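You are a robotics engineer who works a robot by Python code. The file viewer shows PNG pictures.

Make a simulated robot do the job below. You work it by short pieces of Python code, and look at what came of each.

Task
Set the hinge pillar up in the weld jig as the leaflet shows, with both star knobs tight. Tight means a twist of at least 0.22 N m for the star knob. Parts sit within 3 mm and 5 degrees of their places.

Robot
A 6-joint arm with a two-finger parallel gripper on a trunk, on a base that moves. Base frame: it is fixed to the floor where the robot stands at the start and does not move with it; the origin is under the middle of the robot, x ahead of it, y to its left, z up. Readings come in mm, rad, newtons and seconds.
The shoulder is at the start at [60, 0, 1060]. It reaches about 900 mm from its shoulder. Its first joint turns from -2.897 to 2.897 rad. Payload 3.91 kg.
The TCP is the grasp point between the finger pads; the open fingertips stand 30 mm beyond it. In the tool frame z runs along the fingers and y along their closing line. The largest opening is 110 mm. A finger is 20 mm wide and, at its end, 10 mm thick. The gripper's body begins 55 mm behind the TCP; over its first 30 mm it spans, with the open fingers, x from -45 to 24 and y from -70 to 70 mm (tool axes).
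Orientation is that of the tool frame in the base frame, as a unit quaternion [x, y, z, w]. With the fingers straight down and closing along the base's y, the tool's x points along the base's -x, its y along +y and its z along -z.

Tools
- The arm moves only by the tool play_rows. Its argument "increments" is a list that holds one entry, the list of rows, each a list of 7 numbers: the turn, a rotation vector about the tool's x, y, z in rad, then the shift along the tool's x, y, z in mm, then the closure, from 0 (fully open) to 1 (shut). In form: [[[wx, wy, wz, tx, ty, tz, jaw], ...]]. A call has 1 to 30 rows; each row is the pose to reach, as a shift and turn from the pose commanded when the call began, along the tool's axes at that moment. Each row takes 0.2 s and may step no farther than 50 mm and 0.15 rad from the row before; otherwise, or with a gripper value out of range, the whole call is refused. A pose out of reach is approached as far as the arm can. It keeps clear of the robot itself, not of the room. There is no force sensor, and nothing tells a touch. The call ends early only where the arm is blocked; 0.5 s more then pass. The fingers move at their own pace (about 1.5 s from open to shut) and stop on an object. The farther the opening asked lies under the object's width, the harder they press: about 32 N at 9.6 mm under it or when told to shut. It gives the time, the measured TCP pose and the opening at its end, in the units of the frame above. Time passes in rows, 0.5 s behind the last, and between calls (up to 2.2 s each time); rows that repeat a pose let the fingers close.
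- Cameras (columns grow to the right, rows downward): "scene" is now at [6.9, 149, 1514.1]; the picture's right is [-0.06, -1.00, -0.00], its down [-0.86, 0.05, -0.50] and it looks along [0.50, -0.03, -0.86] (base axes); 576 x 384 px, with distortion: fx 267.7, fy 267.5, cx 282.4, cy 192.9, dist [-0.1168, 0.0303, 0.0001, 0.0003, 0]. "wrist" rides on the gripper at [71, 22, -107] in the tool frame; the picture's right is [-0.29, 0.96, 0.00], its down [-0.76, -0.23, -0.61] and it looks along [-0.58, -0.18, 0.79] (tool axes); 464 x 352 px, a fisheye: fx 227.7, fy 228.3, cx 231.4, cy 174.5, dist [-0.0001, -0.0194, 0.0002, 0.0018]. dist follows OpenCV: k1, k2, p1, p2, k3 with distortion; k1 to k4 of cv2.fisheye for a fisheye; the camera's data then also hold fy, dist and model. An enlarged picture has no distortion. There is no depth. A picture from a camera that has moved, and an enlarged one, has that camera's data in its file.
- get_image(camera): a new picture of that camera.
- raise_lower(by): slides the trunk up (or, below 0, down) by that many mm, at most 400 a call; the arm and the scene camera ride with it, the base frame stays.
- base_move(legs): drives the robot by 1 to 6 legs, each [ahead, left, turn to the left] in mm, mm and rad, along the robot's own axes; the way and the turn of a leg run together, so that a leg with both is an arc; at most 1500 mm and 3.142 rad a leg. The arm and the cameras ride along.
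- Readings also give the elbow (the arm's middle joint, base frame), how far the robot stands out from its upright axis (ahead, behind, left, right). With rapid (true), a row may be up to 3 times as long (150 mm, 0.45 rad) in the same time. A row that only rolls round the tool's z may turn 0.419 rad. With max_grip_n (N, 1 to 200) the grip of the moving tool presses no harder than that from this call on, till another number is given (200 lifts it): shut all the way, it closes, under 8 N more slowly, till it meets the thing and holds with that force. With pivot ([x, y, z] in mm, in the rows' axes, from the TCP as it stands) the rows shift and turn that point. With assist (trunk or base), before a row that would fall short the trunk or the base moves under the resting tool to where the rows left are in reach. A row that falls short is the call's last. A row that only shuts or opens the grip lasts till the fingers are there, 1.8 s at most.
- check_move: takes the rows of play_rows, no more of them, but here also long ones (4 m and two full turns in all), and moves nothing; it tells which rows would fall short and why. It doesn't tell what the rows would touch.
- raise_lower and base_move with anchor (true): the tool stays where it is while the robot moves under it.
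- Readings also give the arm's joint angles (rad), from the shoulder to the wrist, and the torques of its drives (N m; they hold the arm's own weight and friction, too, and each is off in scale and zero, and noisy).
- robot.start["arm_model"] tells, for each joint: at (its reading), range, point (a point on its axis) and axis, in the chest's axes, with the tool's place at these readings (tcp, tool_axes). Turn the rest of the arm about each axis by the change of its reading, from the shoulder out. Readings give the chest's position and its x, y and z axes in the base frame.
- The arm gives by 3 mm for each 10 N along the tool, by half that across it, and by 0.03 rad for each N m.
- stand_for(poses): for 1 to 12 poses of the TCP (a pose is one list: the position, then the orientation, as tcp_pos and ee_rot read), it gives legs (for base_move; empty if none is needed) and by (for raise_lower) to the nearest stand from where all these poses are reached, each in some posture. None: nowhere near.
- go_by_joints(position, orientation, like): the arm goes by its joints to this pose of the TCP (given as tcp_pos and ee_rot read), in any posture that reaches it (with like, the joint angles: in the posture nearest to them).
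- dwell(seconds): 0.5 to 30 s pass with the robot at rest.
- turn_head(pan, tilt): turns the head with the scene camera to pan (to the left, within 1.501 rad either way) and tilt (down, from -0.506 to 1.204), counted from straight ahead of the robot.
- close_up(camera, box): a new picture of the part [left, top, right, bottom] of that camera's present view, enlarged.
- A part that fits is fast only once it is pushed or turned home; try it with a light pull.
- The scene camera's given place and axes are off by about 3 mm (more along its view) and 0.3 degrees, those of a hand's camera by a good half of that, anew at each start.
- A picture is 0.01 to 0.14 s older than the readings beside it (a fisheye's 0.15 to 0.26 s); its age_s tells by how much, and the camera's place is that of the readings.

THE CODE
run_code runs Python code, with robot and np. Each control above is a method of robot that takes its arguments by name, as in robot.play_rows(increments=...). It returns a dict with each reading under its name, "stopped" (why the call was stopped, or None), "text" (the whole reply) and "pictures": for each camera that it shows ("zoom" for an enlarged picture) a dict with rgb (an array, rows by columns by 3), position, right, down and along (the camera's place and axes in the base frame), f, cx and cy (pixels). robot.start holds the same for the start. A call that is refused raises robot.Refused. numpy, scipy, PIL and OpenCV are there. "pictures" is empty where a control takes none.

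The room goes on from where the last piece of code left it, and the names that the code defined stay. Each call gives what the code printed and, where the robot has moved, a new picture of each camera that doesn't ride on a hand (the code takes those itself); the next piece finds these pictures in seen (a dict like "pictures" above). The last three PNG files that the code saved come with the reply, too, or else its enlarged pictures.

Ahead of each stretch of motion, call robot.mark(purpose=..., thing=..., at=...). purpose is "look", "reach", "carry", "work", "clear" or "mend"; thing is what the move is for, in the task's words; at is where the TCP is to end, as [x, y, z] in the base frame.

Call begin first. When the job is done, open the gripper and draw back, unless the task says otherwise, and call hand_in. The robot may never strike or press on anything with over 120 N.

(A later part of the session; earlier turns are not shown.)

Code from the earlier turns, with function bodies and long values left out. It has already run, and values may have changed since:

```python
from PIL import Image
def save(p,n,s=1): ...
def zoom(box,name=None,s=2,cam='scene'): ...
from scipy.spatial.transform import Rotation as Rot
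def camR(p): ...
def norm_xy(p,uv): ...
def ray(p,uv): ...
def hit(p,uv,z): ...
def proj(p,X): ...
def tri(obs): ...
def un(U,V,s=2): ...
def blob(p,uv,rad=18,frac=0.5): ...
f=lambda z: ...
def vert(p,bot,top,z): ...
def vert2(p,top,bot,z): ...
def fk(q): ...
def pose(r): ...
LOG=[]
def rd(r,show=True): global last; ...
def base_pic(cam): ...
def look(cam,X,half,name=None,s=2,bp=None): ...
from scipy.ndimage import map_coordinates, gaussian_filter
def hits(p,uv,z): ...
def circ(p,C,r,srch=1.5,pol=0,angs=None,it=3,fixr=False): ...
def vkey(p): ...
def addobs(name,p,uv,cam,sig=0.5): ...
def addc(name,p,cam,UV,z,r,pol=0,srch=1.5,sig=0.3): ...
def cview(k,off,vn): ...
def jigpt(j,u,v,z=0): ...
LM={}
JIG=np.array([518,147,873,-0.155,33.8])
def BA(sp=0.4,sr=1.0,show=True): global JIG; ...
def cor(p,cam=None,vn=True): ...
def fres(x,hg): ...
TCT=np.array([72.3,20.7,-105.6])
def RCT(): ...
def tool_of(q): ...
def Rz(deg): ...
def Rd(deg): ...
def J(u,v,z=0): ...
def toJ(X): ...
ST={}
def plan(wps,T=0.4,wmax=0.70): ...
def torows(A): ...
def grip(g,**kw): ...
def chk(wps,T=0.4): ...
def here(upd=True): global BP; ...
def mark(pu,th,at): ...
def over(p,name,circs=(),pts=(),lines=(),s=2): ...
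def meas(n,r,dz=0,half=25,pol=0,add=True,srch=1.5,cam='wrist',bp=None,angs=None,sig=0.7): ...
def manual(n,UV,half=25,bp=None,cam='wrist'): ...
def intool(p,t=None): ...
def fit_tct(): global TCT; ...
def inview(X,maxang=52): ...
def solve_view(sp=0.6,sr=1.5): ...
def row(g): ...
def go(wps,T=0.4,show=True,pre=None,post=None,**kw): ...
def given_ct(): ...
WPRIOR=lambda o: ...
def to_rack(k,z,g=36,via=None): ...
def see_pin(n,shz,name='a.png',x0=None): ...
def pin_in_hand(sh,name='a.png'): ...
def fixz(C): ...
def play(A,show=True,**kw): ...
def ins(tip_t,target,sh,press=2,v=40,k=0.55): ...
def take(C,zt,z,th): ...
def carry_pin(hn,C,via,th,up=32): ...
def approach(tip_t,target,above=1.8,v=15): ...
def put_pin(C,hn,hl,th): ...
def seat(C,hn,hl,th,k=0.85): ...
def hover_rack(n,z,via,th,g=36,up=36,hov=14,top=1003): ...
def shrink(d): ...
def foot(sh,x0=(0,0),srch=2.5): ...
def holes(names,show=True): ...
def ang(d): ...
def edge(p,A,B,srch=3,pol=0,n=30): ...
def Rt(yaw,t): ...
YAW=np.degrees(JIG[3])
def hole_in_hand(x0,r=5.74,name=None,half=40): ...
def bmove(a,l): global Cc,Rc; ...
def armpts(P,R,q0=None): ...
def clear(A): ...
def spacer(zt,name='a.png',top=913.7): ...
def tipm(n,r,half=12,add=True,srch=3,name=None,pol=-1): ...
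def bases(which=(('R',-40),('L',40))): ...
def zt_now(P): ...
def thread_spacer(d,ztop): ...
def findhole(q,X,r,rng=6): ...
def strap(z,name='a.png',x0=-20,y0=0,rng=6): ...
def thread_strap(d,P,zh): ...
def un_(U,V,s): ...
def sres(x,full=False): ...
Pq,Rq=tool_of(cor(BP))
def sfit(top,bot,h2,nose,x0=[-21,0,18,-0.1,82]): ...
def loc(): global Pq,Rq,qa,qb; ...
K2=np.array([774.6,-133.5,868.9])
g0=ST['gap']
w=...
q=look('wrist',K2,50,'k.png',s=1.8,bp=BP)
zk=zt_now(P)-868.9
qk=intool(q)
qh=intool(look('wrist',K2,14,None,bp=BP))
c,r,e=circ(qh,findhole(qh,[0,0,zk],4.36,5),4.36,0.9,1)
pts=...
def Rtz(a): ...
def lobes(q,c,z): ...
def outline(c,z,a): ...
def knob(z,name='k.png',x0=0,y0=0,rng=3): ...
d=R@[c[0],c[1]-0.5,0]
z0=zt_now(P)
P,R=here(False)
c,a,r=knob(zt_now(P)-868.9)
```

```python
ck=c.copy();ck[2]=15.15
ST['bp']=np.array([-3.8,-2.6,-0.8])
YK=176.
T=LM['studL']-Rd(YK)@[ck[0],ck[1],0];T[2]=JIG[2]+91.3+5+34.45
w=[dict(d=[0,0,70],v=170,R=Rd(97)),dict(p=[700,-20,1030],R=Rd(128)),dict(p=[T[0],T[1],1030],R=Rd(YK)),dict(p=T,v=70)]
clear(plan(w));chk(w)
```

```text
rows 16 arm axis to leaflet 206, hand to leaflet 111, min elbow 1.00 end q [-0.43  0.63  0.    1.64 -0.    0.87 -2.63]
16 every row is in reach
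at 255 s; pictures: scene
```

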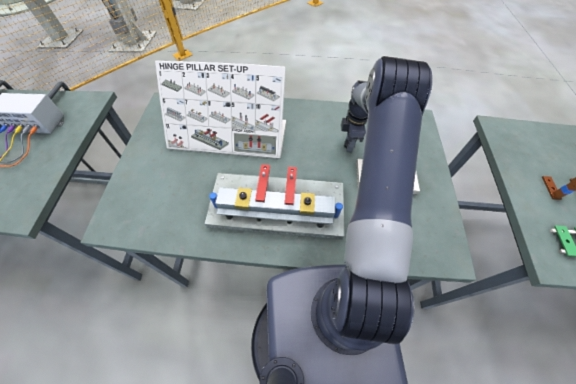

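```python
mark('carry','star knob',T)
go(w)
P,R=here(False);print(zt_now(P))
Image.fromarray(BP['rgb']).resize((928,704),Image.LANCZOS).save('w.png')
c,a,r=knob(15.15,x0=1.8)
qs=look('scene',LM['studL']+[0,0,5],22,'c.png',s=1.4)
```

```text
t 259.4 stop None tcp [593.9, 173.5, 1008.0] [0.999, -0.035, 0.001, -0.003] gap 36.7 
 q [-0.426, 0.625, 0.0, 1.656, 0.007, 0.855, -2.656] tau [0.76, -14.94, -0.11, -6.71, -0.12, -0.08, -0.17] chest [146.7, 0.3, 1142.6]
tool(cam) [ 594.95  174.35 1007.38] J [ 68.53  40.09 129.76] -read [ 1.05  0.85 -0.62] -cmd [-3.35 -2.52 -1.79] rot-cmd [5.75 1.27 7.93] rot-read [-0.68  2.5  -0.34]
1007.6687418586207
knob hole [ 1.85  0.06 15.15] r 4.380 e 0.01 lobe 13.5 z by r 14.7
at 259 s; pictures: scene, w.png, k.png, c.png
```

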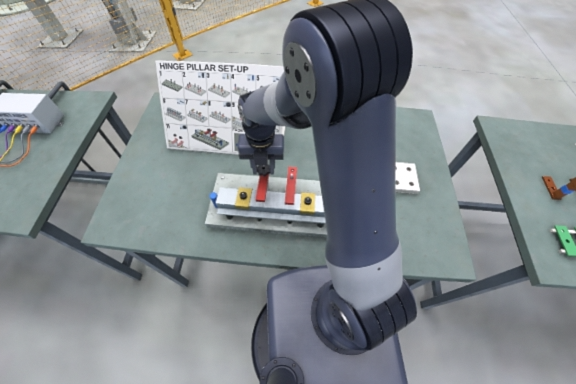

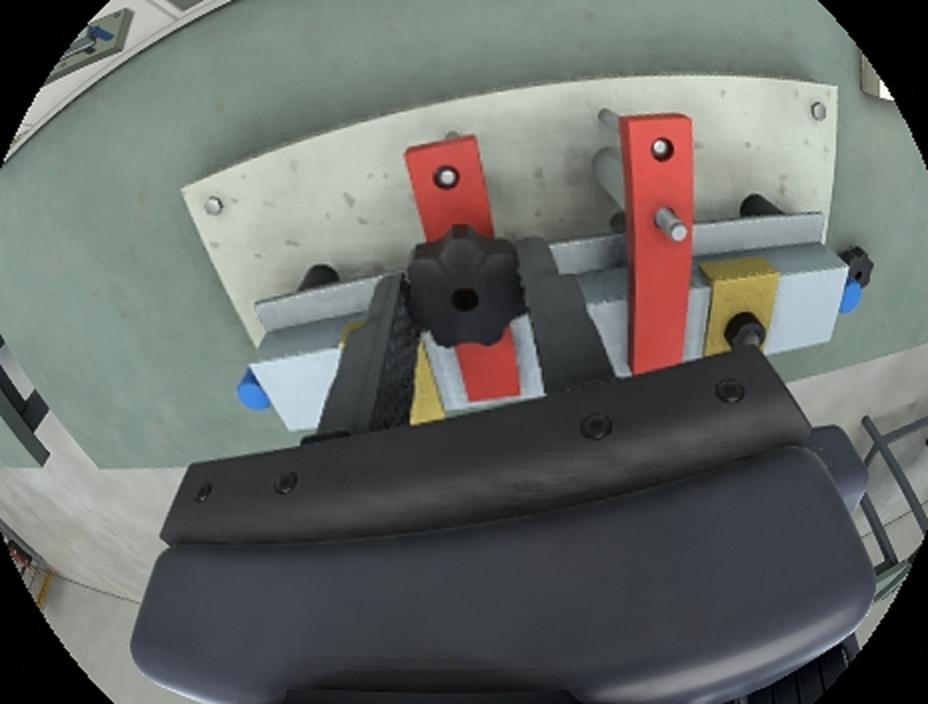

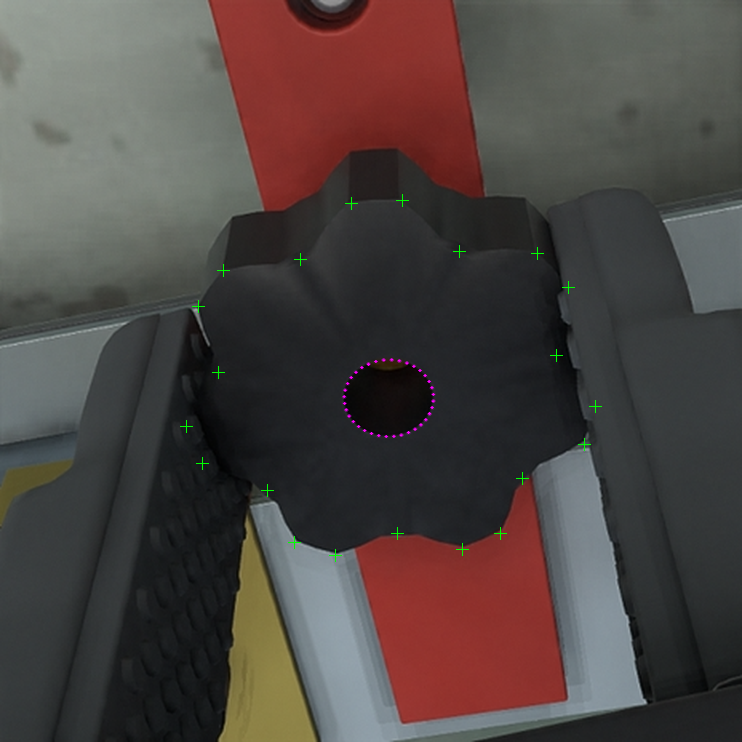

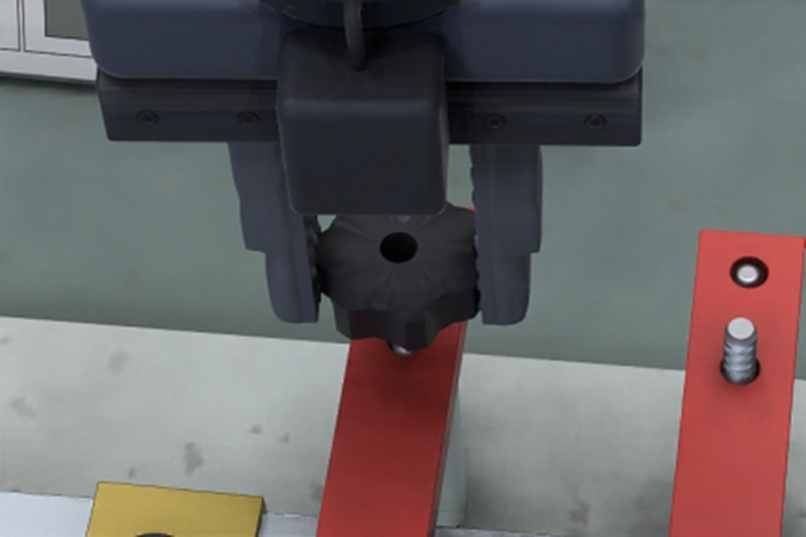

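```python
def tip2(n,r=2.1):
    p=look('wrist',LM[n],8,bp=BP);q=cor(p,vn=False)
    C=findhole(dict(q,rgb=255-q['rgb'][...,1:]),LM[n],2.6,3)
    C,rr,e=circ(q,C,2.6,0.5,-1)
    print(n,C-LM[n],'r %.2f e %.2f'%(rr,e))
    if e<0.1 and 2.3<rr<2.9:addobs(n,p,proj(q,C)[0],'wrist',2.0)
    return q,C,rr
def kloc(side,other=True):
    global Pq,Rq,Hk,c,a
    o='R' if side=='L' else 'L'
    if other=='knob': tipm('knL',4.36,pol=1)
    else: tipm('stud'+o,3)
    q,C,rr=tip2('pin'+side);over(q,'a.png',[(C,rr)],s=1)
    tip2('pin'+o)
    solve_view(sp=1.0);Pq,Rq=tool_of(cor(BP))
    c,a,r=knob(ck[2],None,x0=ck[0],y0=ck[1])
    Hk=Pq+Rq@c;Hb=Pq+Rq@(c+[0,0,19.3]);S=LM['stud'+side]
    print('wrist: hole top',toJ(Hk),'bottom',toJ(Hb),'stud',toJ(S),'tilt',Rq[:2,2])
    ps=base_pic('scene');qs=cor(look('scene',Hk,8,None,bp=ps),'scene')
    C,rr,e=circ(qs,findhole(qs,Hk,4.36,3),4.36,0.8,1);print('scene: hole',toJ(C),'r %.2f e %.2f'%(rr,e))
    over(qs,'b.png',[(C,rr),(S-[0,0,15.5],4)],s=1)
    ref='knL' if other=='knob' else 'stud'+o
    q2=cor(look('scene',LM[ref],8,None,bp=ps),'scene')
    C2,rr,e=circ(q2,LM[ref],4.36 if other=='knob' else 3,0.9,1 if other=='knob' else -1);print('scene ref err (J)',toJ(C2)-toJ(LM[ref]),'r %.2f e %.2f'%(rr,e))
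    return Hb,C-(C2-LM[ref])
Hb,Cs=kloc('L')
```

```text
studR [0.54 0.33 0.  ] r 2.97 e 0.01
pinL [1.87 0.69 0.  ] r 2.29 e 0.09
pinR [1.23 0.47 0.  ] r 2.65 e 0.04
view [-1.24 -0.73 -1.07 -0.18  0.28 -0.15] rms 1.00 2
knob hole [ 1.85  0.05 15.15] r 4.380 e 0.01 lobe 13.5 z by r 14.7
wrist: hole top [ 69.21  39.34 113.56] bottom [69.19 39.43 94.26] stud [69.85 40.07 91.19] tilt [-0.    0.01]
scene: hole [ 69.93  39.46 113.56] r 4.36 e 0.02
scene ref err (J) [-0.31 -0.45  0.  ] r 2.97 e 0.01
at 259 s; pictures: a.png, b.png
```

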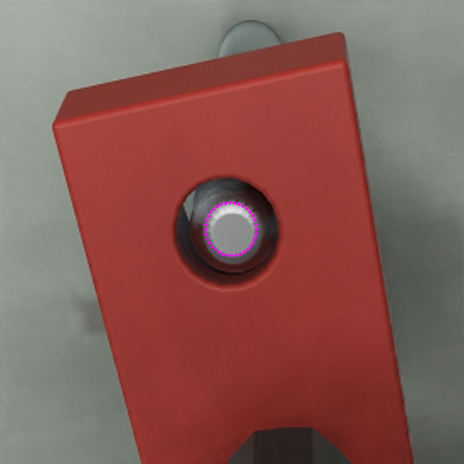

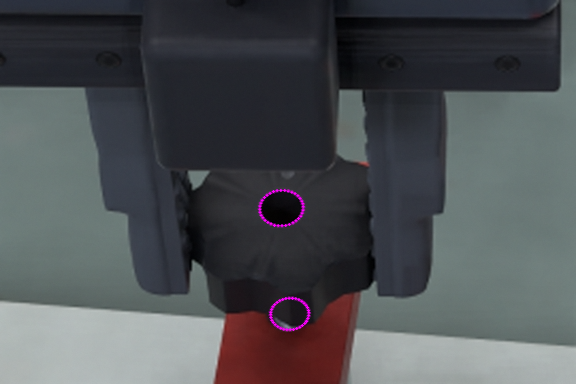

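```python
mark('carry','star knob',Pq+[0.2,0.4,-7])
go([dict(d=Rz(YAW)@[0.2,0.4,-7],v=14)],T=0.3)
P,R=here(False);print(zt_now(P))
Hb,Cs=kloc('L')
```

```text
t 260.5 stop None tcp [594.3, 171.8, 1000.5] [0.999, -0.035, 0.001, -0.003] gap 36.7 
 q [-0.426, 0.639, 0.0, 1.66, 0.007, 0.838, -2.656] tau [0.6, -14.88, -0.02, -6.33, -0.11, -0.17, -0.17] chest [146.7, 0.3, 1142.6]
tool(cam) [593.74 173.7  999.67] J [ 67.43  39.26 122.06] -read [-0.56  1.9  -0.83] -cmd [-4.82 -3.53 -2.49] rot-cmd [5.83 1.12 8.79] rot-read [-0.6   2.35  0.52]
1000.3104999185813
studR [-0.14  0.55  0.  ] r 2.93 e 0.01
pinL [ 0.5  -0.18  0.  ] r 2.23 e 0.08
pinR [0.11 0.69 0.  ] r 2.61 e 0.04
view [-0.14 -0.7  -0.38 -0.29 -0.04 -0.1 ] rms 0.45 2
knob hole [ 1.85  0.06 15.15] r 4.381 e 0.01 lobe 13.5 z by r 14.7
wrist: hole top [ 69.25  38.7  106.51] bottom [69.23 38.79 87.21] stud [69.85 40.07 91.19] tilt [-0.    0.01]
scene: hole [ 70.71  39.37 106.51] r 4.35 e 0.03
scene ref err (J) [-0.32 -0.44  0.  ] r 2.97 e 0.02
at 261 s; pictures: scene, a.png, b.png
```

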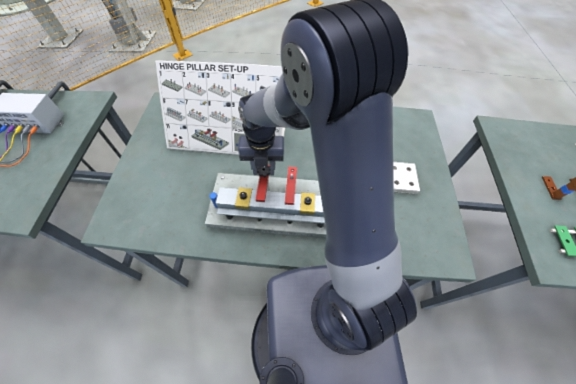

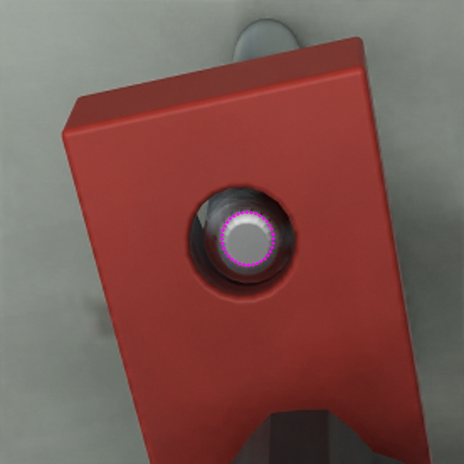

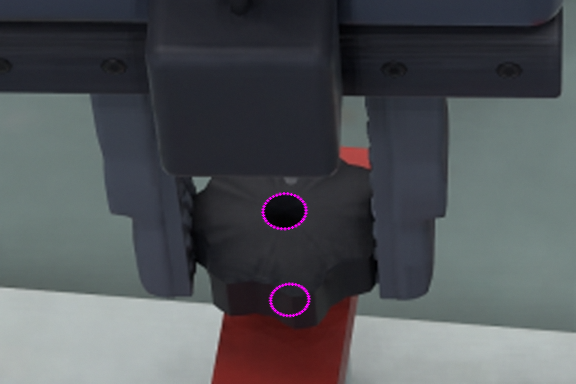

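```python
go([dict(d=Rz(YAW)@[0,0.4,-5.5],v=12)],T=0.3)
P,R=here(False);print(zt_now(P))
Hb,Cs=kloc('L')
```

```text
t 261.7 stop None tcp [595.0, 174.0, 995.7] [0.999, -0.035, 0.001, -0.003] gap 36.7 
 q [-0.426, 0.651, 0.0, 1.662, 0.007, 0.824, -2.655] tau [0.89, -14.88, -0.07, -6.24, -0.09, -0.15, -0.19] chest [146.7, 0.3, 1142.6]
tool(cam) [592.98 175.19 994.54] J [ 66.45  40.61 116.92] -read [-2.02  1.19 -1.16] -cmd [-5.64 -2.44 -2.13] rot-cmd [5.92 1.99 7.62] rot-read [-0.52  3.23 -0.65]
995.1498021911901
studR [-1.1   1.12  0.  ] r 2.94 e 0.01
pinL [-0.2   0.69  0.  ] r 2.25 e 0.09
pinR [-0.74  1.25  0.  ] r 2.62 e 0.03
view [ 0.54 -1.38 -0.72 -0.37 -0.29  0.08] rms 0.46 2
knob hole [ 1.86  0.06 15.15] r 4.384 e 0.01 lobe 13.5 z by r 14.6
wrist: hole top [ 69.06  39.46 101.02] bottom [69.03 39.56 81.72] stud [69.85 40.07 91.19] tilt [-0.    0.01]
scene: hole [ 70.31  40.04 101.02] r 4.36 e 0.02
scene ref err (J) [-0.31 -0.44  0.  ] r 2.98 e 0.01
at 262 s; pictures: scene, a.png, b.png
```

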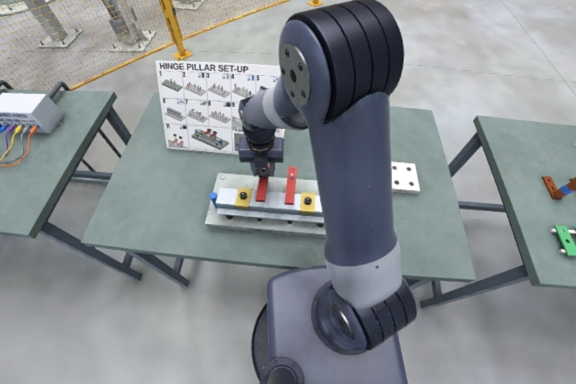

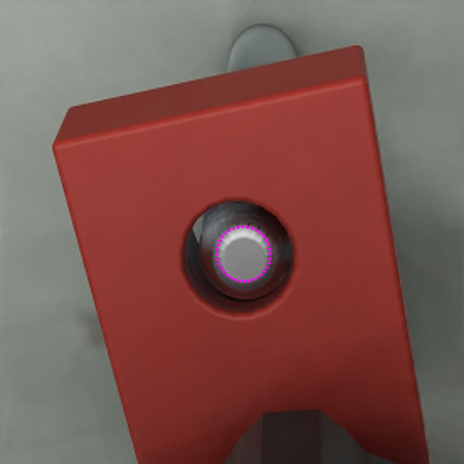

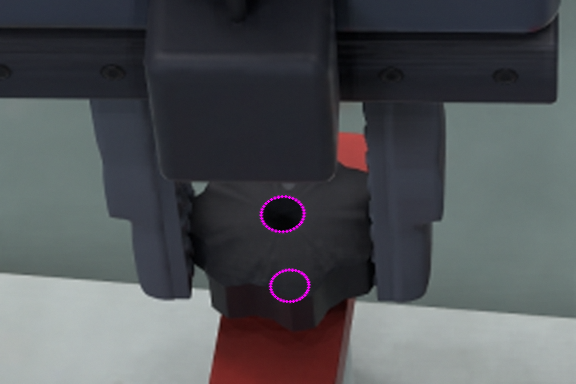

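```python
go([dict(d=[0,0,-6],v=12)],T=0.3)
P,R=here(False);print(zt_now(P))
Hb,Cs=kloc('L')
q=look('wrist',Hk,14,'k.png',s=1.2,bp=BP)
```

```text
t 262.7 stop None tcp [595.6, 174.7, 992.2] [0.999, -0.035, 0.002, -0.003] gap 36.7 
 q [-0.428, 0.656, 0.0, 1.662, 0.005, 0.817, -2.653] tau [0.79, -10.25, -0.19, -4.34, -0.18, -0.05, -0.16] chest [146.3, 0.2, 1142.8]
tool(cam) [594.94 173.76 992.68] J [ 68.61  39.51 115.07] -read [-0.66 -0.94  0.48] -cmd [-3.68 -3.86  2.02] rot-cmd [ 4.49 -2.54  8.67] rot-read [-1.85  0.68  0.39]
992.658434829049
studR [ 0.8  -0.39  0.  ] r 2.96 e 0.01
pinL [ 1.88 -0.44  0.  ] r 2.25 e 0.08
pinR [ 1.07 -0.03  0.  ] r 2.90 e 0.07
view [-0.62  0.44  0.2   0.1   0.21 -0.15] rms 0.06 1
knob hole [ 2.08  0.06 15.15] r 4.378 e 0.01 lobe 15.5 z by r 14.8
wrist: hole top [ 70.02  40.05 100.14] bottom [70.07 40.14 80.84] stud [69.85 40.07 91.19] tilt [0. 0.]
scene: hole [ 69.54  39.79 100.14] r 4.34 e 0.03
scene ref err (J) [-0.42 -0.4   0.  ] r 2.97 e 0.03
at 263 s; pictures: scene, a.png, b.png, k.png
```

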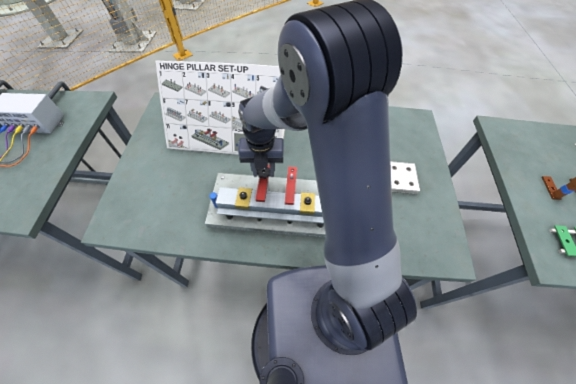

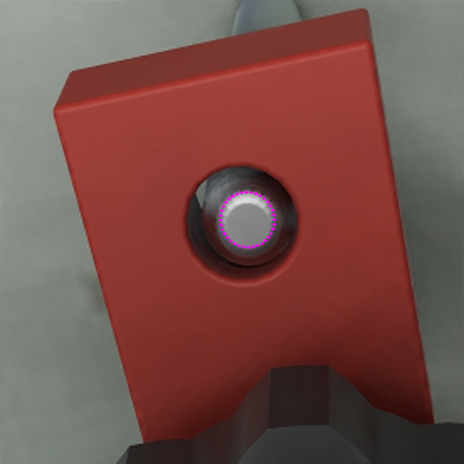

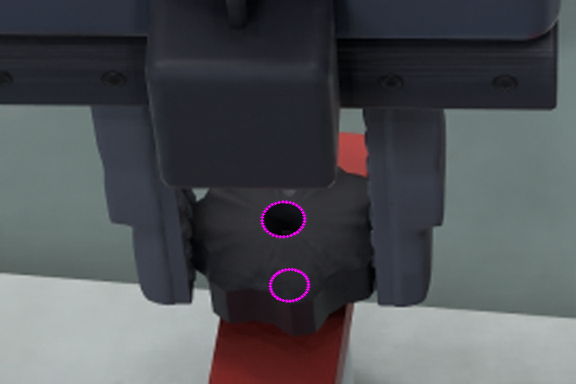

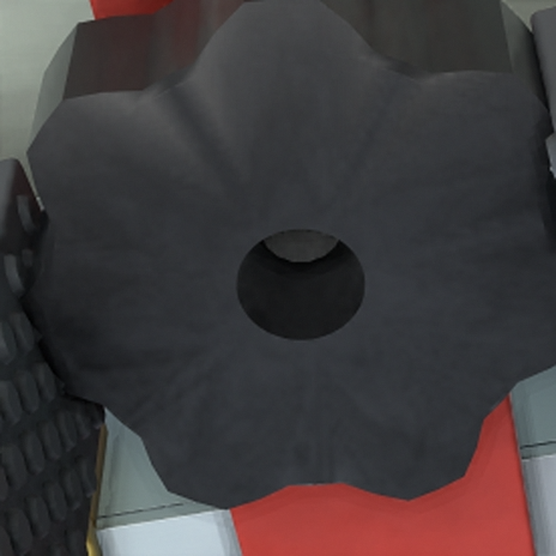

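```python
def depth(name='k.png'):
    """depth of the stud's tip under the knob's top, from the wrist camera"""
    P,R=tool_of(cor(BP));qh=intool(look('wrist',P+R@c,9,bp=BP))
    g=gaussian_filter(qh['rgb'].astype(float).mean(2),1.5);out=[]
    a0=np.arctan2(c[1]-TCT[1],c[0]-TCT[0]);th=a0+np.radians(np.arange(-28,29,4));D=np.c_[np.cos(th),np.sin(th),0*th]
    ds=np.arange(0.5,11,0.05)
    for d_ in ds:
        C=c+[0,0,d_];f=lambda r:map_coordinates(g,proj(qh,C+D*r).T[::-1],order=1).mean()
        out.append(f(2.8)-f(3.15))
    d_=ds[np.argmax(out)];print('stud tip %.2f under the knob top (contrast %.1f)'%(d_,max(out)))
    if name:over(qh,name,[(c,4.36),(c+[0,0,d_],2.98)],s=1.2)
    return d_
def rollrows(th,jaw,step=0.415):
    n=int(np.ceil(abs(th)/step+1.0)) if abs(th)>step else 2
    wts=np.ones(n);wts[0]=wts[-1]=0.5
    return [[0,0,float(x),0,0,0,float(jaw)] for x in np.cumsum(wts)/wts.sum()*th]
def send(rows,piv=None,**kw):
    global last
    if piv is not None: kw['pivot']=[float(x) for x in piv]
    r=robot.play_rows(increments=[rows],**kw);last=r;LOG.append(r)
    e=rows[-1];dR=Rot.from_rotvec(e[:3]).as_matrix();pv=np.zeros(3) if piv is None else np.array(piv,float)
    ST['P']=ST['P']+ST['R']@(np.array(e[3:6])+pv-dR@pv);ST['R']=ST['R']@dR;ST['gap']=110*(1-e[6])
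    print('t',r['t'],'stop',r['stopped'],'tcp',r['tcp_pos'],'gap',r['finger_gap'],'\n q',r['joint angles'],'tau',r['joint torques'])
    if r['stopped']:print(r['text'])
    return r
d0=depth()
rows=rollrows(5.4,1.0);print(len(rows))
print(robot.check_move(increments=[rows])['text'])
```

```text
stud tip 8.20 under the knob top (contrast 30.1)
15
every row is in reach
at 263 s; pictures: scene, k.png
```

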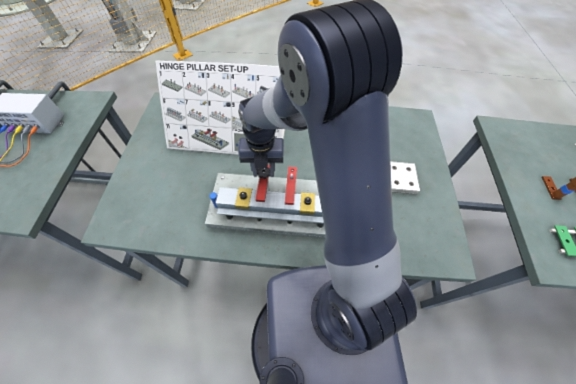

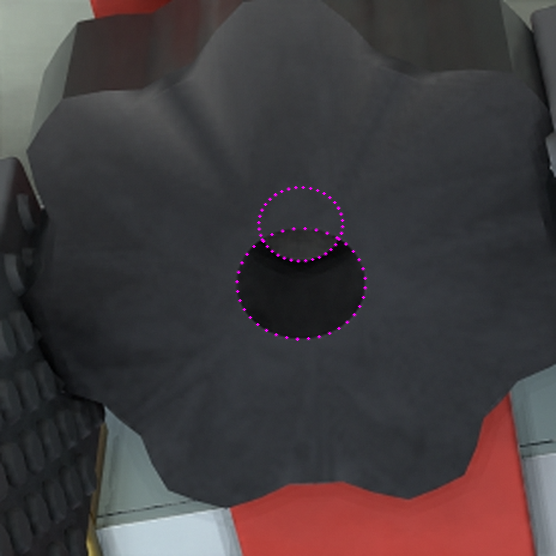

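```python
mark('work','star knob',Pq)
try:
    r=send(rows,piv=[2.0,0.05,0])
except robot.Refused as e:
    print('refused',e);r=send(rows,piv=[2.0,0.05,0],rapid=True)
P,R=here(False);print(zt_now(P))
c,a,r_=knob(15.15,'a.png',x0=2);d1=depth()
Image.fromarray(BP['rgb']).resize((928,704),Image.LANCZOS).save('w.png')
```

```text
t 266.2 stop None tcp [595.4, 173.0, 992.4] gap 36.7 
 q [-0.426, 0.658, 0.0, 1.663, 0.0, 0.819, 2.749] tau [0.45, -12.63, -0.06, -4.38, 0.18, 0.39, -0.13]
tool(cam) [594.5  174.12 991.54] J [ 68.12  39.79 113.92] -read [-0.9   1.12 -0.86] -cmd [-4.69 -1.89  0.87] rot-cmd [ 0.19 -0.46  8.7 ] rot-read [-1.89  2.22 -0.94]
991.9831801740846
knob hole [ 2.04  0.08 15.15] r 4.380 e 0.01 lobe 11.0 z by r 14.7
stud tip 7.15 under the knob top (contrast 41.2)
at 266 s; pictures: scene, a.png, k.png, w.png
```

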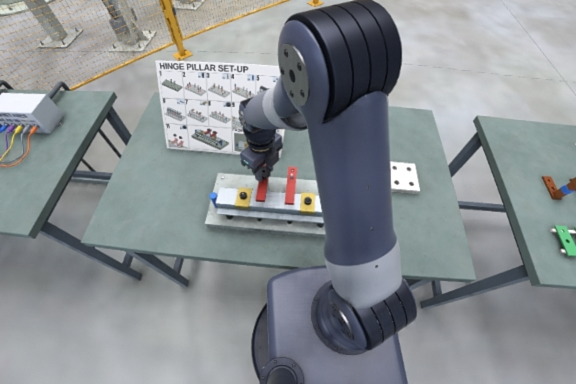

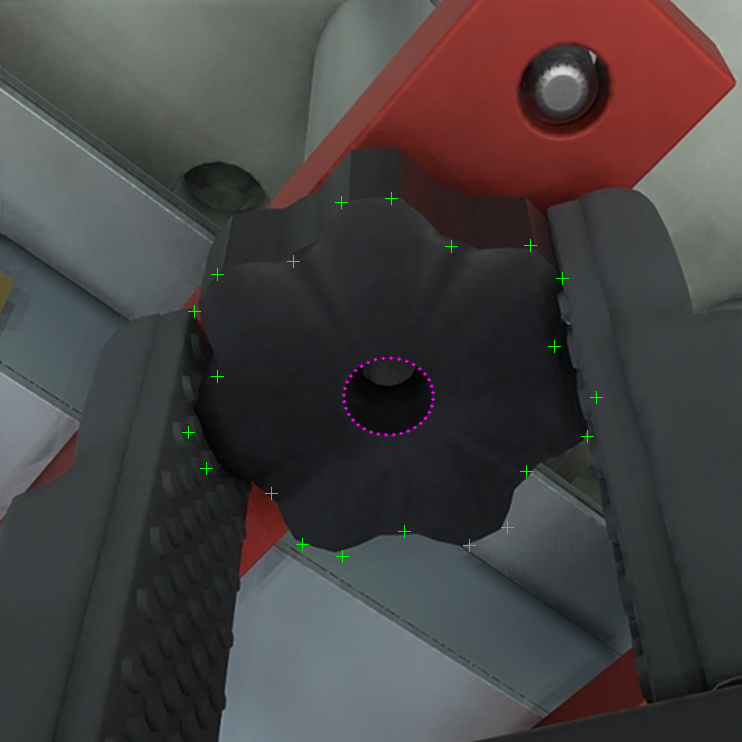

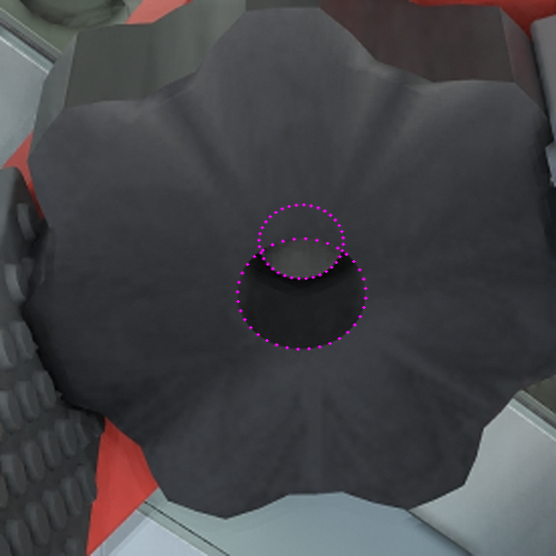

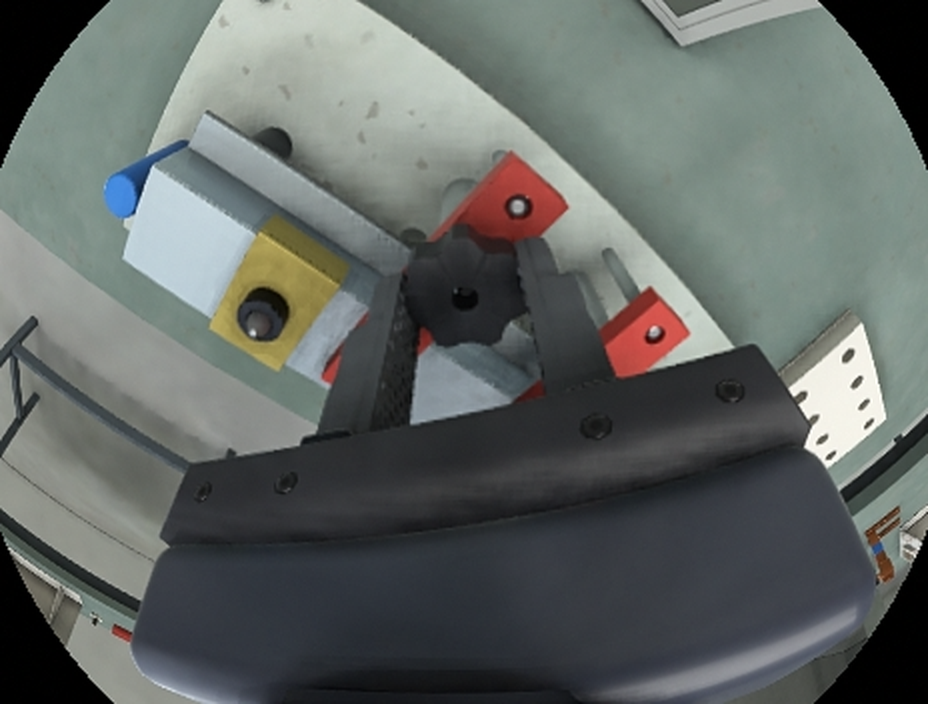

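```python
JO=1-54/110;STK=6*2*np.pi/7
def backrows(sh=(0,0,0),th=STK):
    n=14;st=np.r_[0.14,np.full(12,1.0),0.27];st[1:-1]=(th-0.41)/12;assert st.max()<0.419
    return [[0,0,0,0,0,0,JO]]+[[0,0,float(-x),float(sh[0]),float(sh[1]),float(sh[2]),JO] for x in np.cumsum(st)]
r=send(backrows([2.0,0.05,0]))
P,R=here(False);print(zt_now(P))
c,a,r_=knob(zt_now(P)-JIG[2]-91.3-7.15,'a.png',x0=0);d1=depth()
```

```text
t 269.8 stop None tcp [596.3, 175.6, 990.8] gap 53.5 
 q [-0.424, 0.667, 0.0, 1.653, 0.009, 0.822, -2.648] tau [1.01, -15.44, 0.03, -6.17, -0.02, -0.15, -0.14]
tool(cam) [597.23 174.93 990.79] J [ 70.69  41.02 113.17] -read [ 0.93 -0.67 -0.01] -cmd [-3.38 -2.48  0.12] rot-cmd [ 6.22  6.87 11.71] rot-read [-2.46  2.23  1.03]
990.6765085984013
knob hole [-0.34  0.5  14.61] r 4.416 e 0.01 lobe 7.0 z by r 13.2
stud tip 7.20 under the knob top (contrast 21.4)
at 270 s; pictures: scene, a.png, k.png
```

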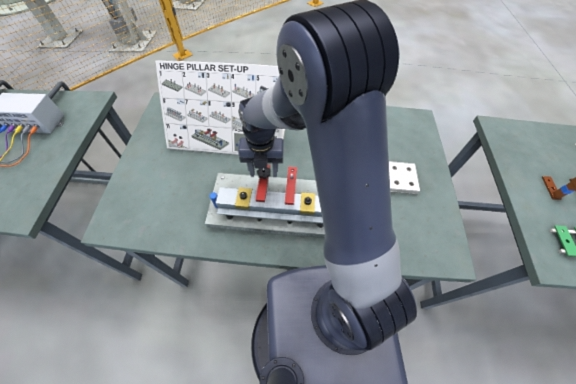

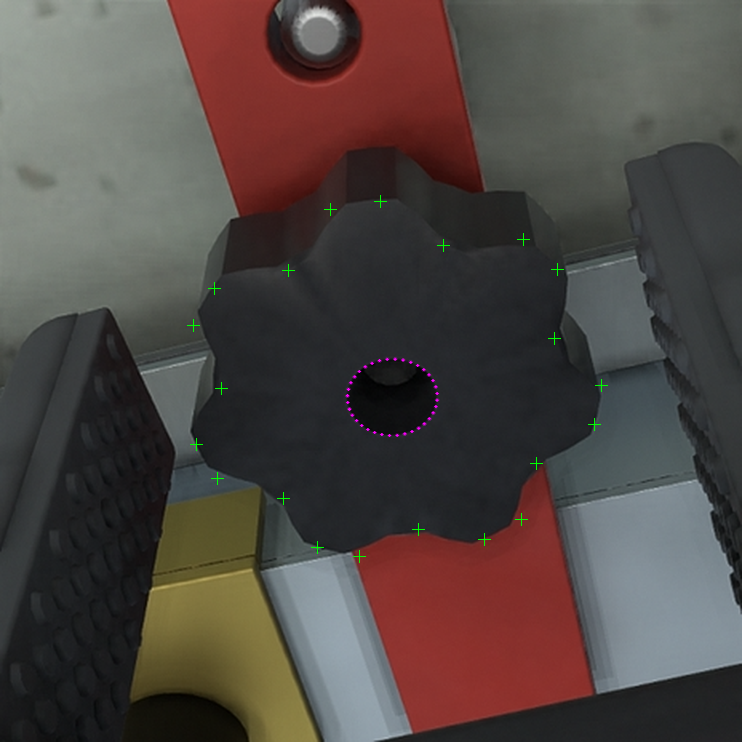

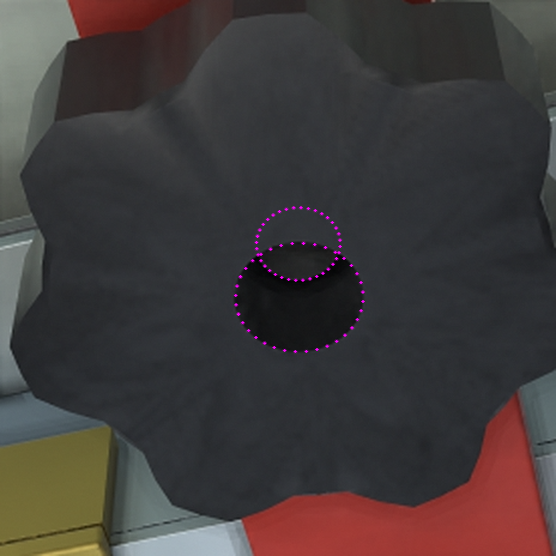

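```python
def fwdrows(th=STK):
    n=14;st=np.r_[0.2,np.full(12,1.0),0.2];st[1:-1]=(th-0.4)/12;assert st.max()<0.419
    return np.cumsum(st)
def kstate(z,name='a.png'):
    global c,a,d1,P,R
    P,R=here(False);c,a,r_=knob(z,name,x0=0.3,rng=2);d1=depth()
    print('TCP Jz %.1f'%(zt_now(P)-JIG[2]))
def cycle(**kw):
    b=backrows();rows=b+[b[-1][:6]+[1.0]]+[[0,0,float(b[-1][2]+x),0,0,0,1.0] for x in fwdrows()]
    return send(rows,**kw)
r=send([[0,0,0,0,0,0,1.0]]+[[0,0,float(x),0,0,0,1.0] for x in fwdrows()],max_grip_n=20)
kstate(14.0,'b.png')
assert 5.7<d1<6.6 and abs(last['joint torques'][6]+0.16)<0.15
r=cycle()
kstate(15.0)
```

```text
t 274.0 stop None tcp [597.0, 174.1, 988.0] gap 36.2 
 q [-0.426, 0.67, 0.0, 1.653, 0.002, 0.822, 2.747] tau [0.37, -17.01, -0.01, -8.53, 0.14, -0.48, -0.13]
tool(cam) [595.87 174.06 988.99] J [ 69.48  39.95 111.37] -read [-1.13 -0.04  0.99] -cmd [-4.74 -3.36 -1.68] rot-cmd [-0.39  7.72 10.06] rot-read [0.67 3.04 0.42]
knob hole [ 0.07 -0.12 14.  ] r 4.397 e 0.02 lobe 16.0 z by r 13.1
stud tip 6.10 under the knob top (contrast 34.0)
TCP Jz 111.1
t 282.1 stop None tcp [596.6, 173.7, 988.4] gap 36.5 
 q [-0.426, 0.667, 0.0, 1.658, 0.003, 0.815, 2.751] tau [-0.73, -15.47, -0.26, -6.46, 0.37, -0.02, -0.2]
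tool(cam) [595.89 173.36 989.77] J [ 69.61  39.26 112.15] -read [-0.71 -0.34  1.37] -cmd [-4.72 -4.06 -0.9 ] rot-cmd [0.39 1.63 3.74] rot-read [-1.95 -0.15  0.4 ]
knob hole [ 0.83 -0.03 15.  ] r 4.386 e 0.03 lobe 16.0 z by r 14.4
stud tip 5.05 under the knob top (contrast 40.8)
TCP Jz 111.5
at 282 s; pictures: scene, b.png, a.png, k.png
```

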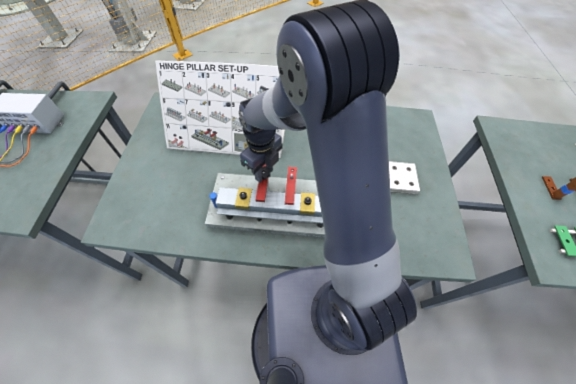

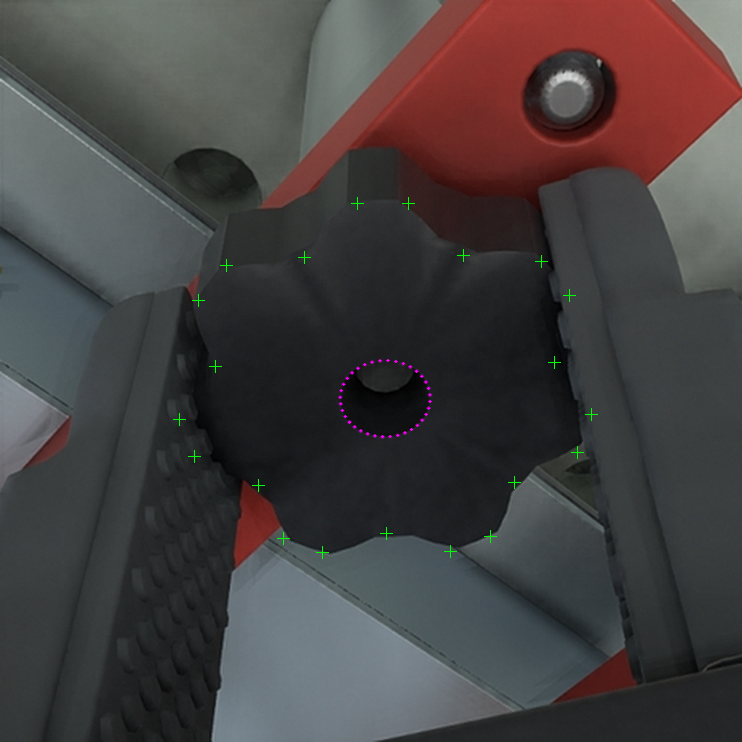

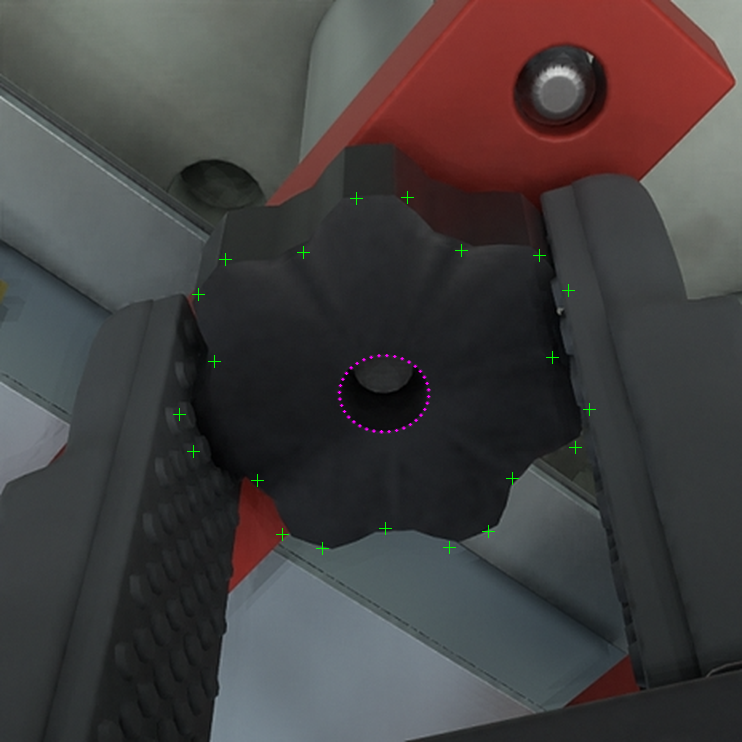

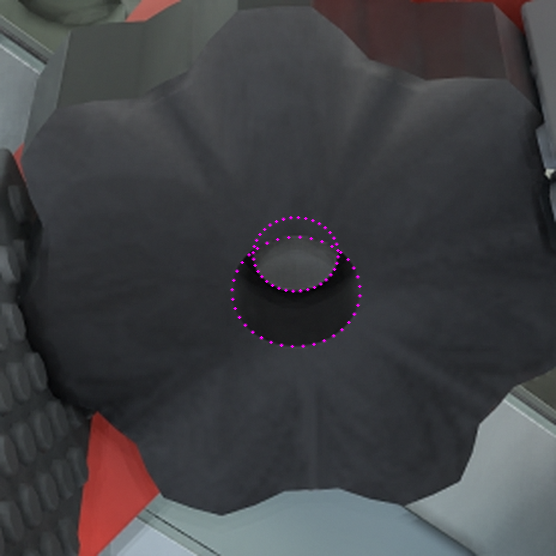

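```python
def turnrows(th,base=0.0):
    return [[0,0,base+x[2],0,0,0,1.0] for x in rollrows(th,1.0)]
def regrip_turn(th,back=STK,**kw):
    b=backrows(th=back);return send(b+[b[-1][:6]+[1.0]]+turnrows(th,b[-1][2]),**kw)
def j7err(): 
    return Rot.from_matrix(ST['R'].T@Rot.from_quat(last['ee_rot']).as_matrix()).as_rotvec()[2]
print('j7err before',j7err())
r=regrip_turn(3.2)
kstate(15.5);print('j7err',j7err())
```

```text
j7err before -0.0033342564657687056
t 289.0 stop None tcp [597.1, 174.3, 987.9] gap 37.2 
 q [-0.428, 0.667, 0.0, 1.658, -0.003, 0.812, 0.572] tau [1.03, -15.33, -0.22, -5.88, -0.01, 0.16, -0.19]
tool(cam) [596.78 174.27 988.6 ] J [ 70.35  40.3  110.98] -read [-0.32 -0.03  0.7 ] -cmd [-3.83 -3.14 -2.07] rot-cmd [-1.23 -3.79  4.06] rot-read [ 0.56 -0.94  3.09]
knob hole [ 2.61  0.69 15.5 ] r 4.323 e 0.19 lobe 34.0 z by r 16.7
stud tip 0.85 under the knob top (contrast 57.4)
TCP Jz 111.0
j7err -0.0009647700271221147
at 289 s; pictures: scene, a.png, k.png
```

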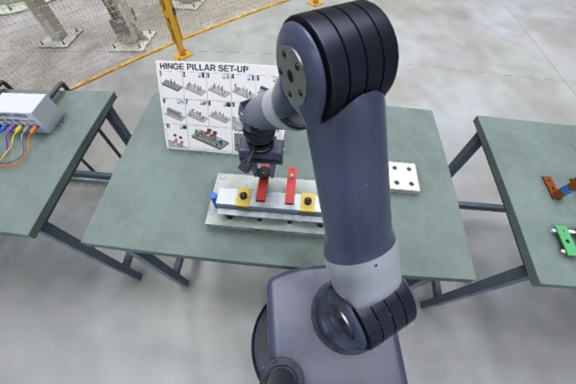

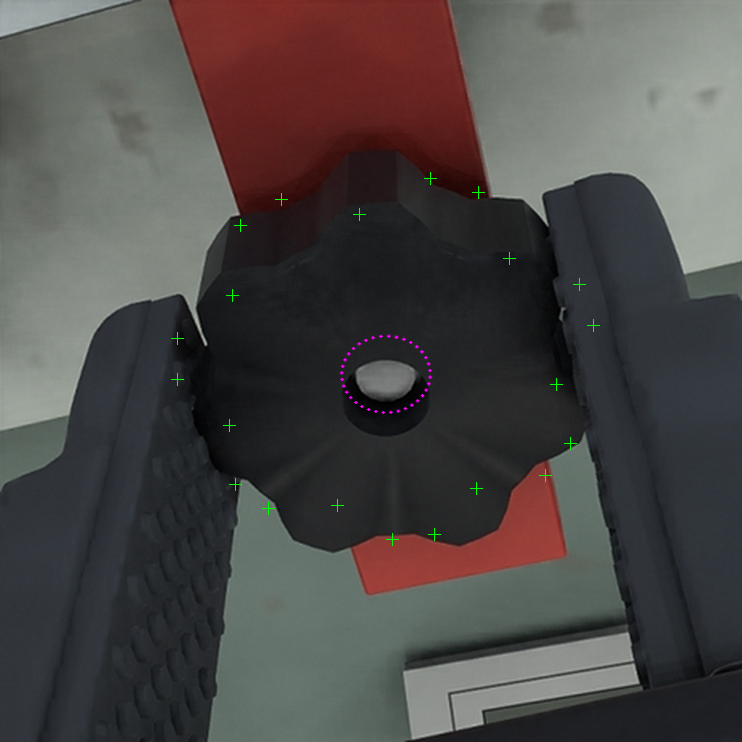

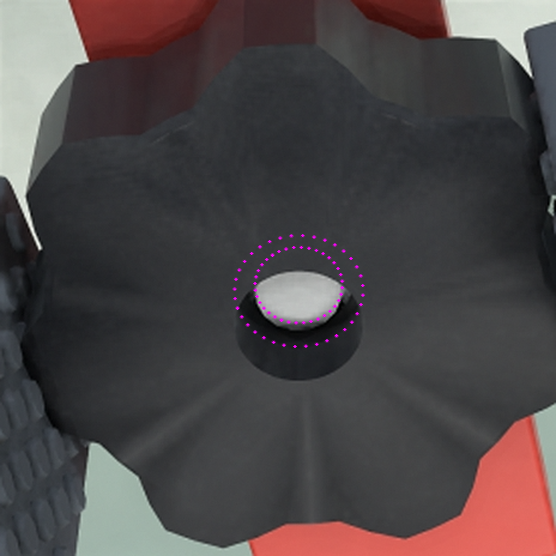

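```python
def knob(z,name='k.png',x0=0,y0=0,rng=3):
    P,R=tool_of(cor(BP));q=intool(look('wrist',P+R@[x0,y0,z],55,bp=BP));qh=intool(look('wrist',P+R@[x0,y0,z],15,bp=BP))
    g=gaussian_filter(qh['rgb'].astype(float).mean(2),1);best=None
    a0=np.degrees(np.arctan2(y0-TCT[1],x0-TCT[0]));angs=a0+np.arange(-90,91,5);t_=np.radians(angs);D=np.c_[np.cos(t_),np.sin(t_),0*t_]
    for dx in np.arange(-rng,rng+.1,0.25):
        for dy in np.arange(-rng,rng+.1,0.25):
            C=np.array([x0+dx,y0+dy,z]);f=lambda r:map_coordinates(g,proj(qh,C+D*r).T[::-1],order=1)
            sc=np.clip(f(4.7)-f(4.05),-10,10).mean()
            if best is None or sc>best[0]:best=(sc,C)
    c,r,e=circ(qh,best[1],4.37,0.4,1,angs=a0+np.arange(-110,111,5),fixr=True)
    print('knob hole',c,'e %.2f'%e)
    if name:over(q,name,[(c,r)],pts=outline(c,z,14.5),s=1.6)
    return c,14.5,r
r=send(turnrows(STK-3.2))
kstate(16.0);print('j7err',j7err())
```

```text
t 291.2 stop None tcp [597.1, 174.3, 987.5] gap 37.2 
 q [-0.426, 0.668, 0.0, 1.658, 0.002, 0.817, 2.749] tau [-0.44, -18.03, -0.17, -5.92, 0.05, 0.52, -0.17]
tool(cam) [595.97 173.78 988.88] J [ 69.62  39.68 111.26] -read [-1.13 -0.52  1.38] -cmd [-4.64 -3.64 -1.79] rot-cmd [-2.02  3.56  8.66] rot-read [-2.79 -1.92 -0.97]
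knob hole [-0.47 -0.18 16.  ] e 0.02
stud tip 4.05 under the knob top (contrast 47.4)
TCP Jz 110.8
j7err -0.009640535694369064
at 291 s; pictures: scene, a.png, k.png
```

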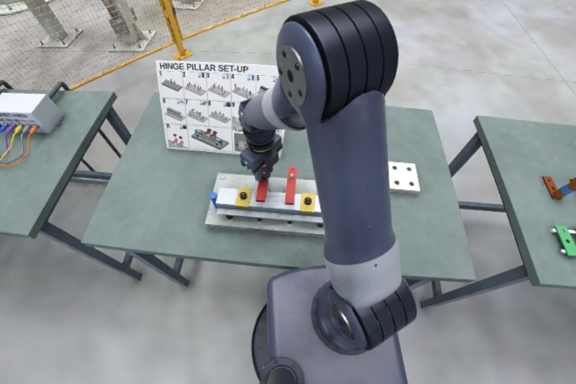

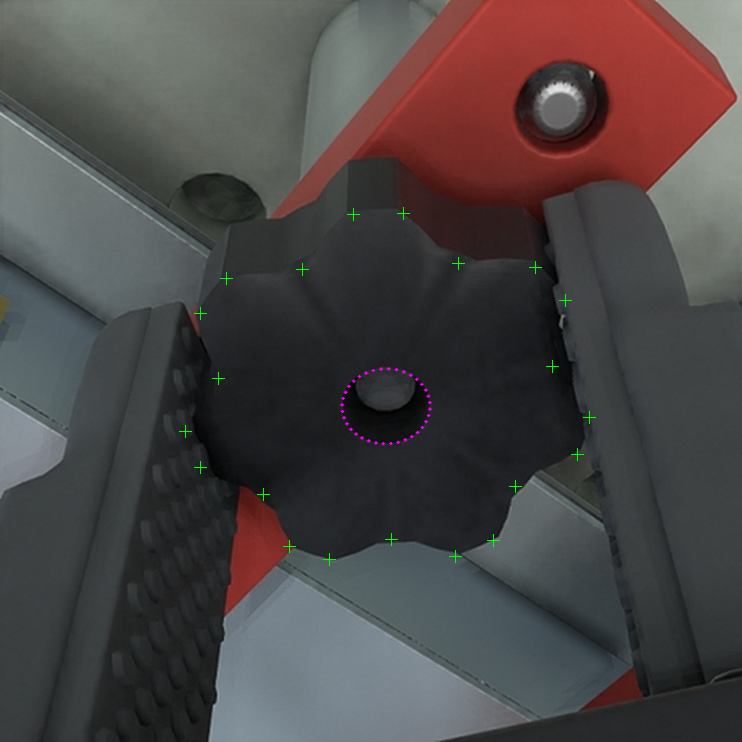

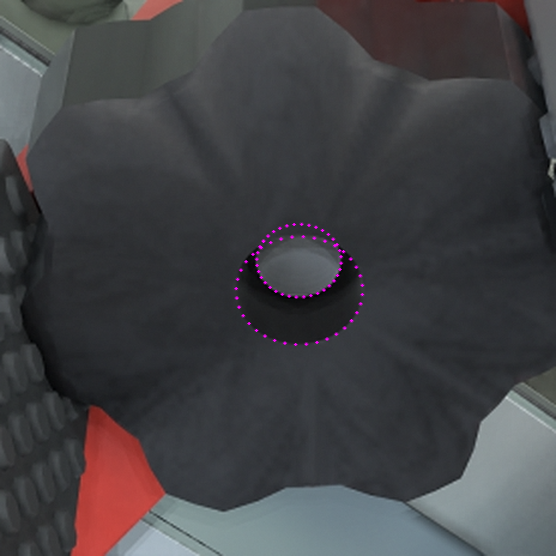

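```python
r=regrip_turn(2.0)
kstate(16.0);print('j7err',j7err())
```

```text
t 297.9 stop None tcp [596.7, 174.5, 990.1] gap 36.5 
 q [-0.428, 0.663, 0.0, 1.658, -0.002, 0.815, -0.63] tau [0.7, -15.38, -0.19, -5.74, -0.14, 0.18, -0.2]
tool(cam) [596.82 174.34 991.83] J [ 70.38  40.37 114.21] -read [ 0.12 -0.16  1.73] -cmd [-3.79 -3.08  1.16] rot-cmd [ 0.05 -3.26  4.26] rot-read [ 2.01 -0.52 -1.29]
knob hole [ 1.13  0.25 16.  ] e 0.02
stud tip 3.55 under the knob top (contrast 60.3)
TCP Jz 113.4
j7err -0.0055542966724476854
at 298 s; pictures: scene, a.png, k.png
```

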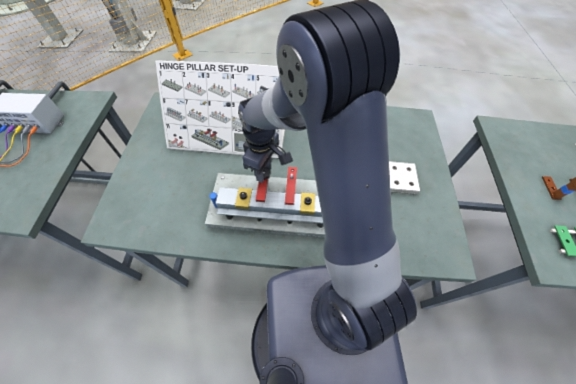

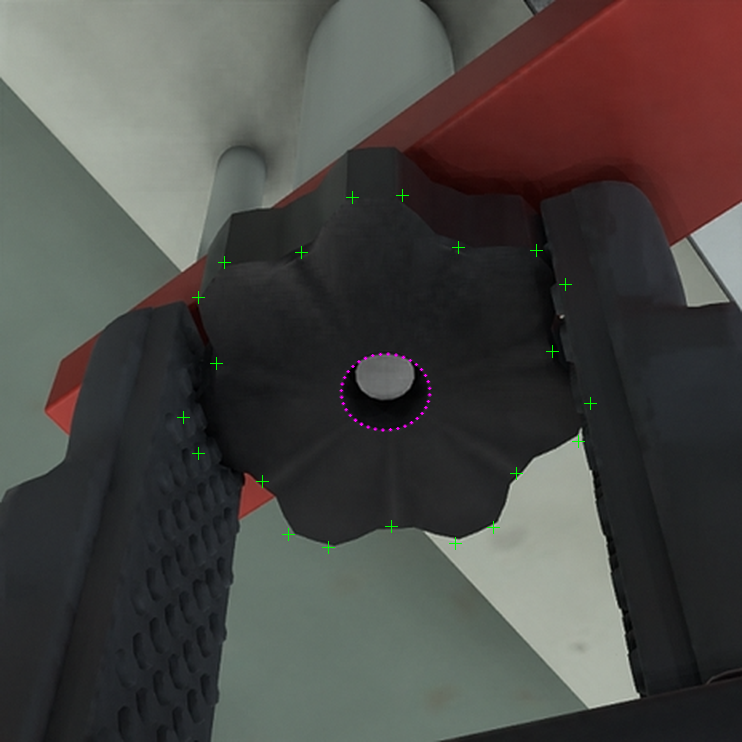

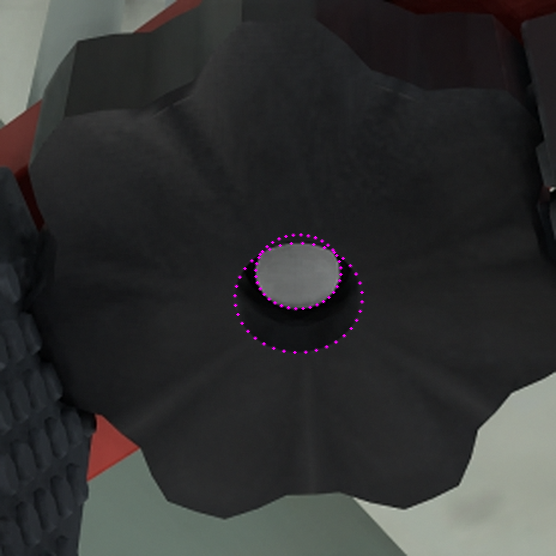

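```python
r=send(turnrows(1.8))
kstate(16.0);print('j7err',j7err())
```

```text
t 299.5 stop None tcp [596.8, 174.3, 989.8] gap 36.5 
 q [-0.426, 0.667, 0.0, 1.656, 0.0, 0.82, 1.162] tau [0.92, -15.01, -0.05, -5.66, 0.02, 0.32, -0.01]
tool(cam) [597.01 174.24 989.73] J [ 70.58  40.3  112.11] -read [ 0.21 -0.06 -0.07] -cmd [-3.6  -3.18 -0.94] rot-cmd [0.49 0.73 9.92] rot-read [-0.73 -2.14  1.6 ]
knob hole [ 1.13  0.26 16.  ] e 0.02
stud tip 3.15 under the knob top (contrast 98.1)
TCP Jz 112.1
j7err -0.008315277199573015
at 299 s; pictures: scene, a.png, k.png
```

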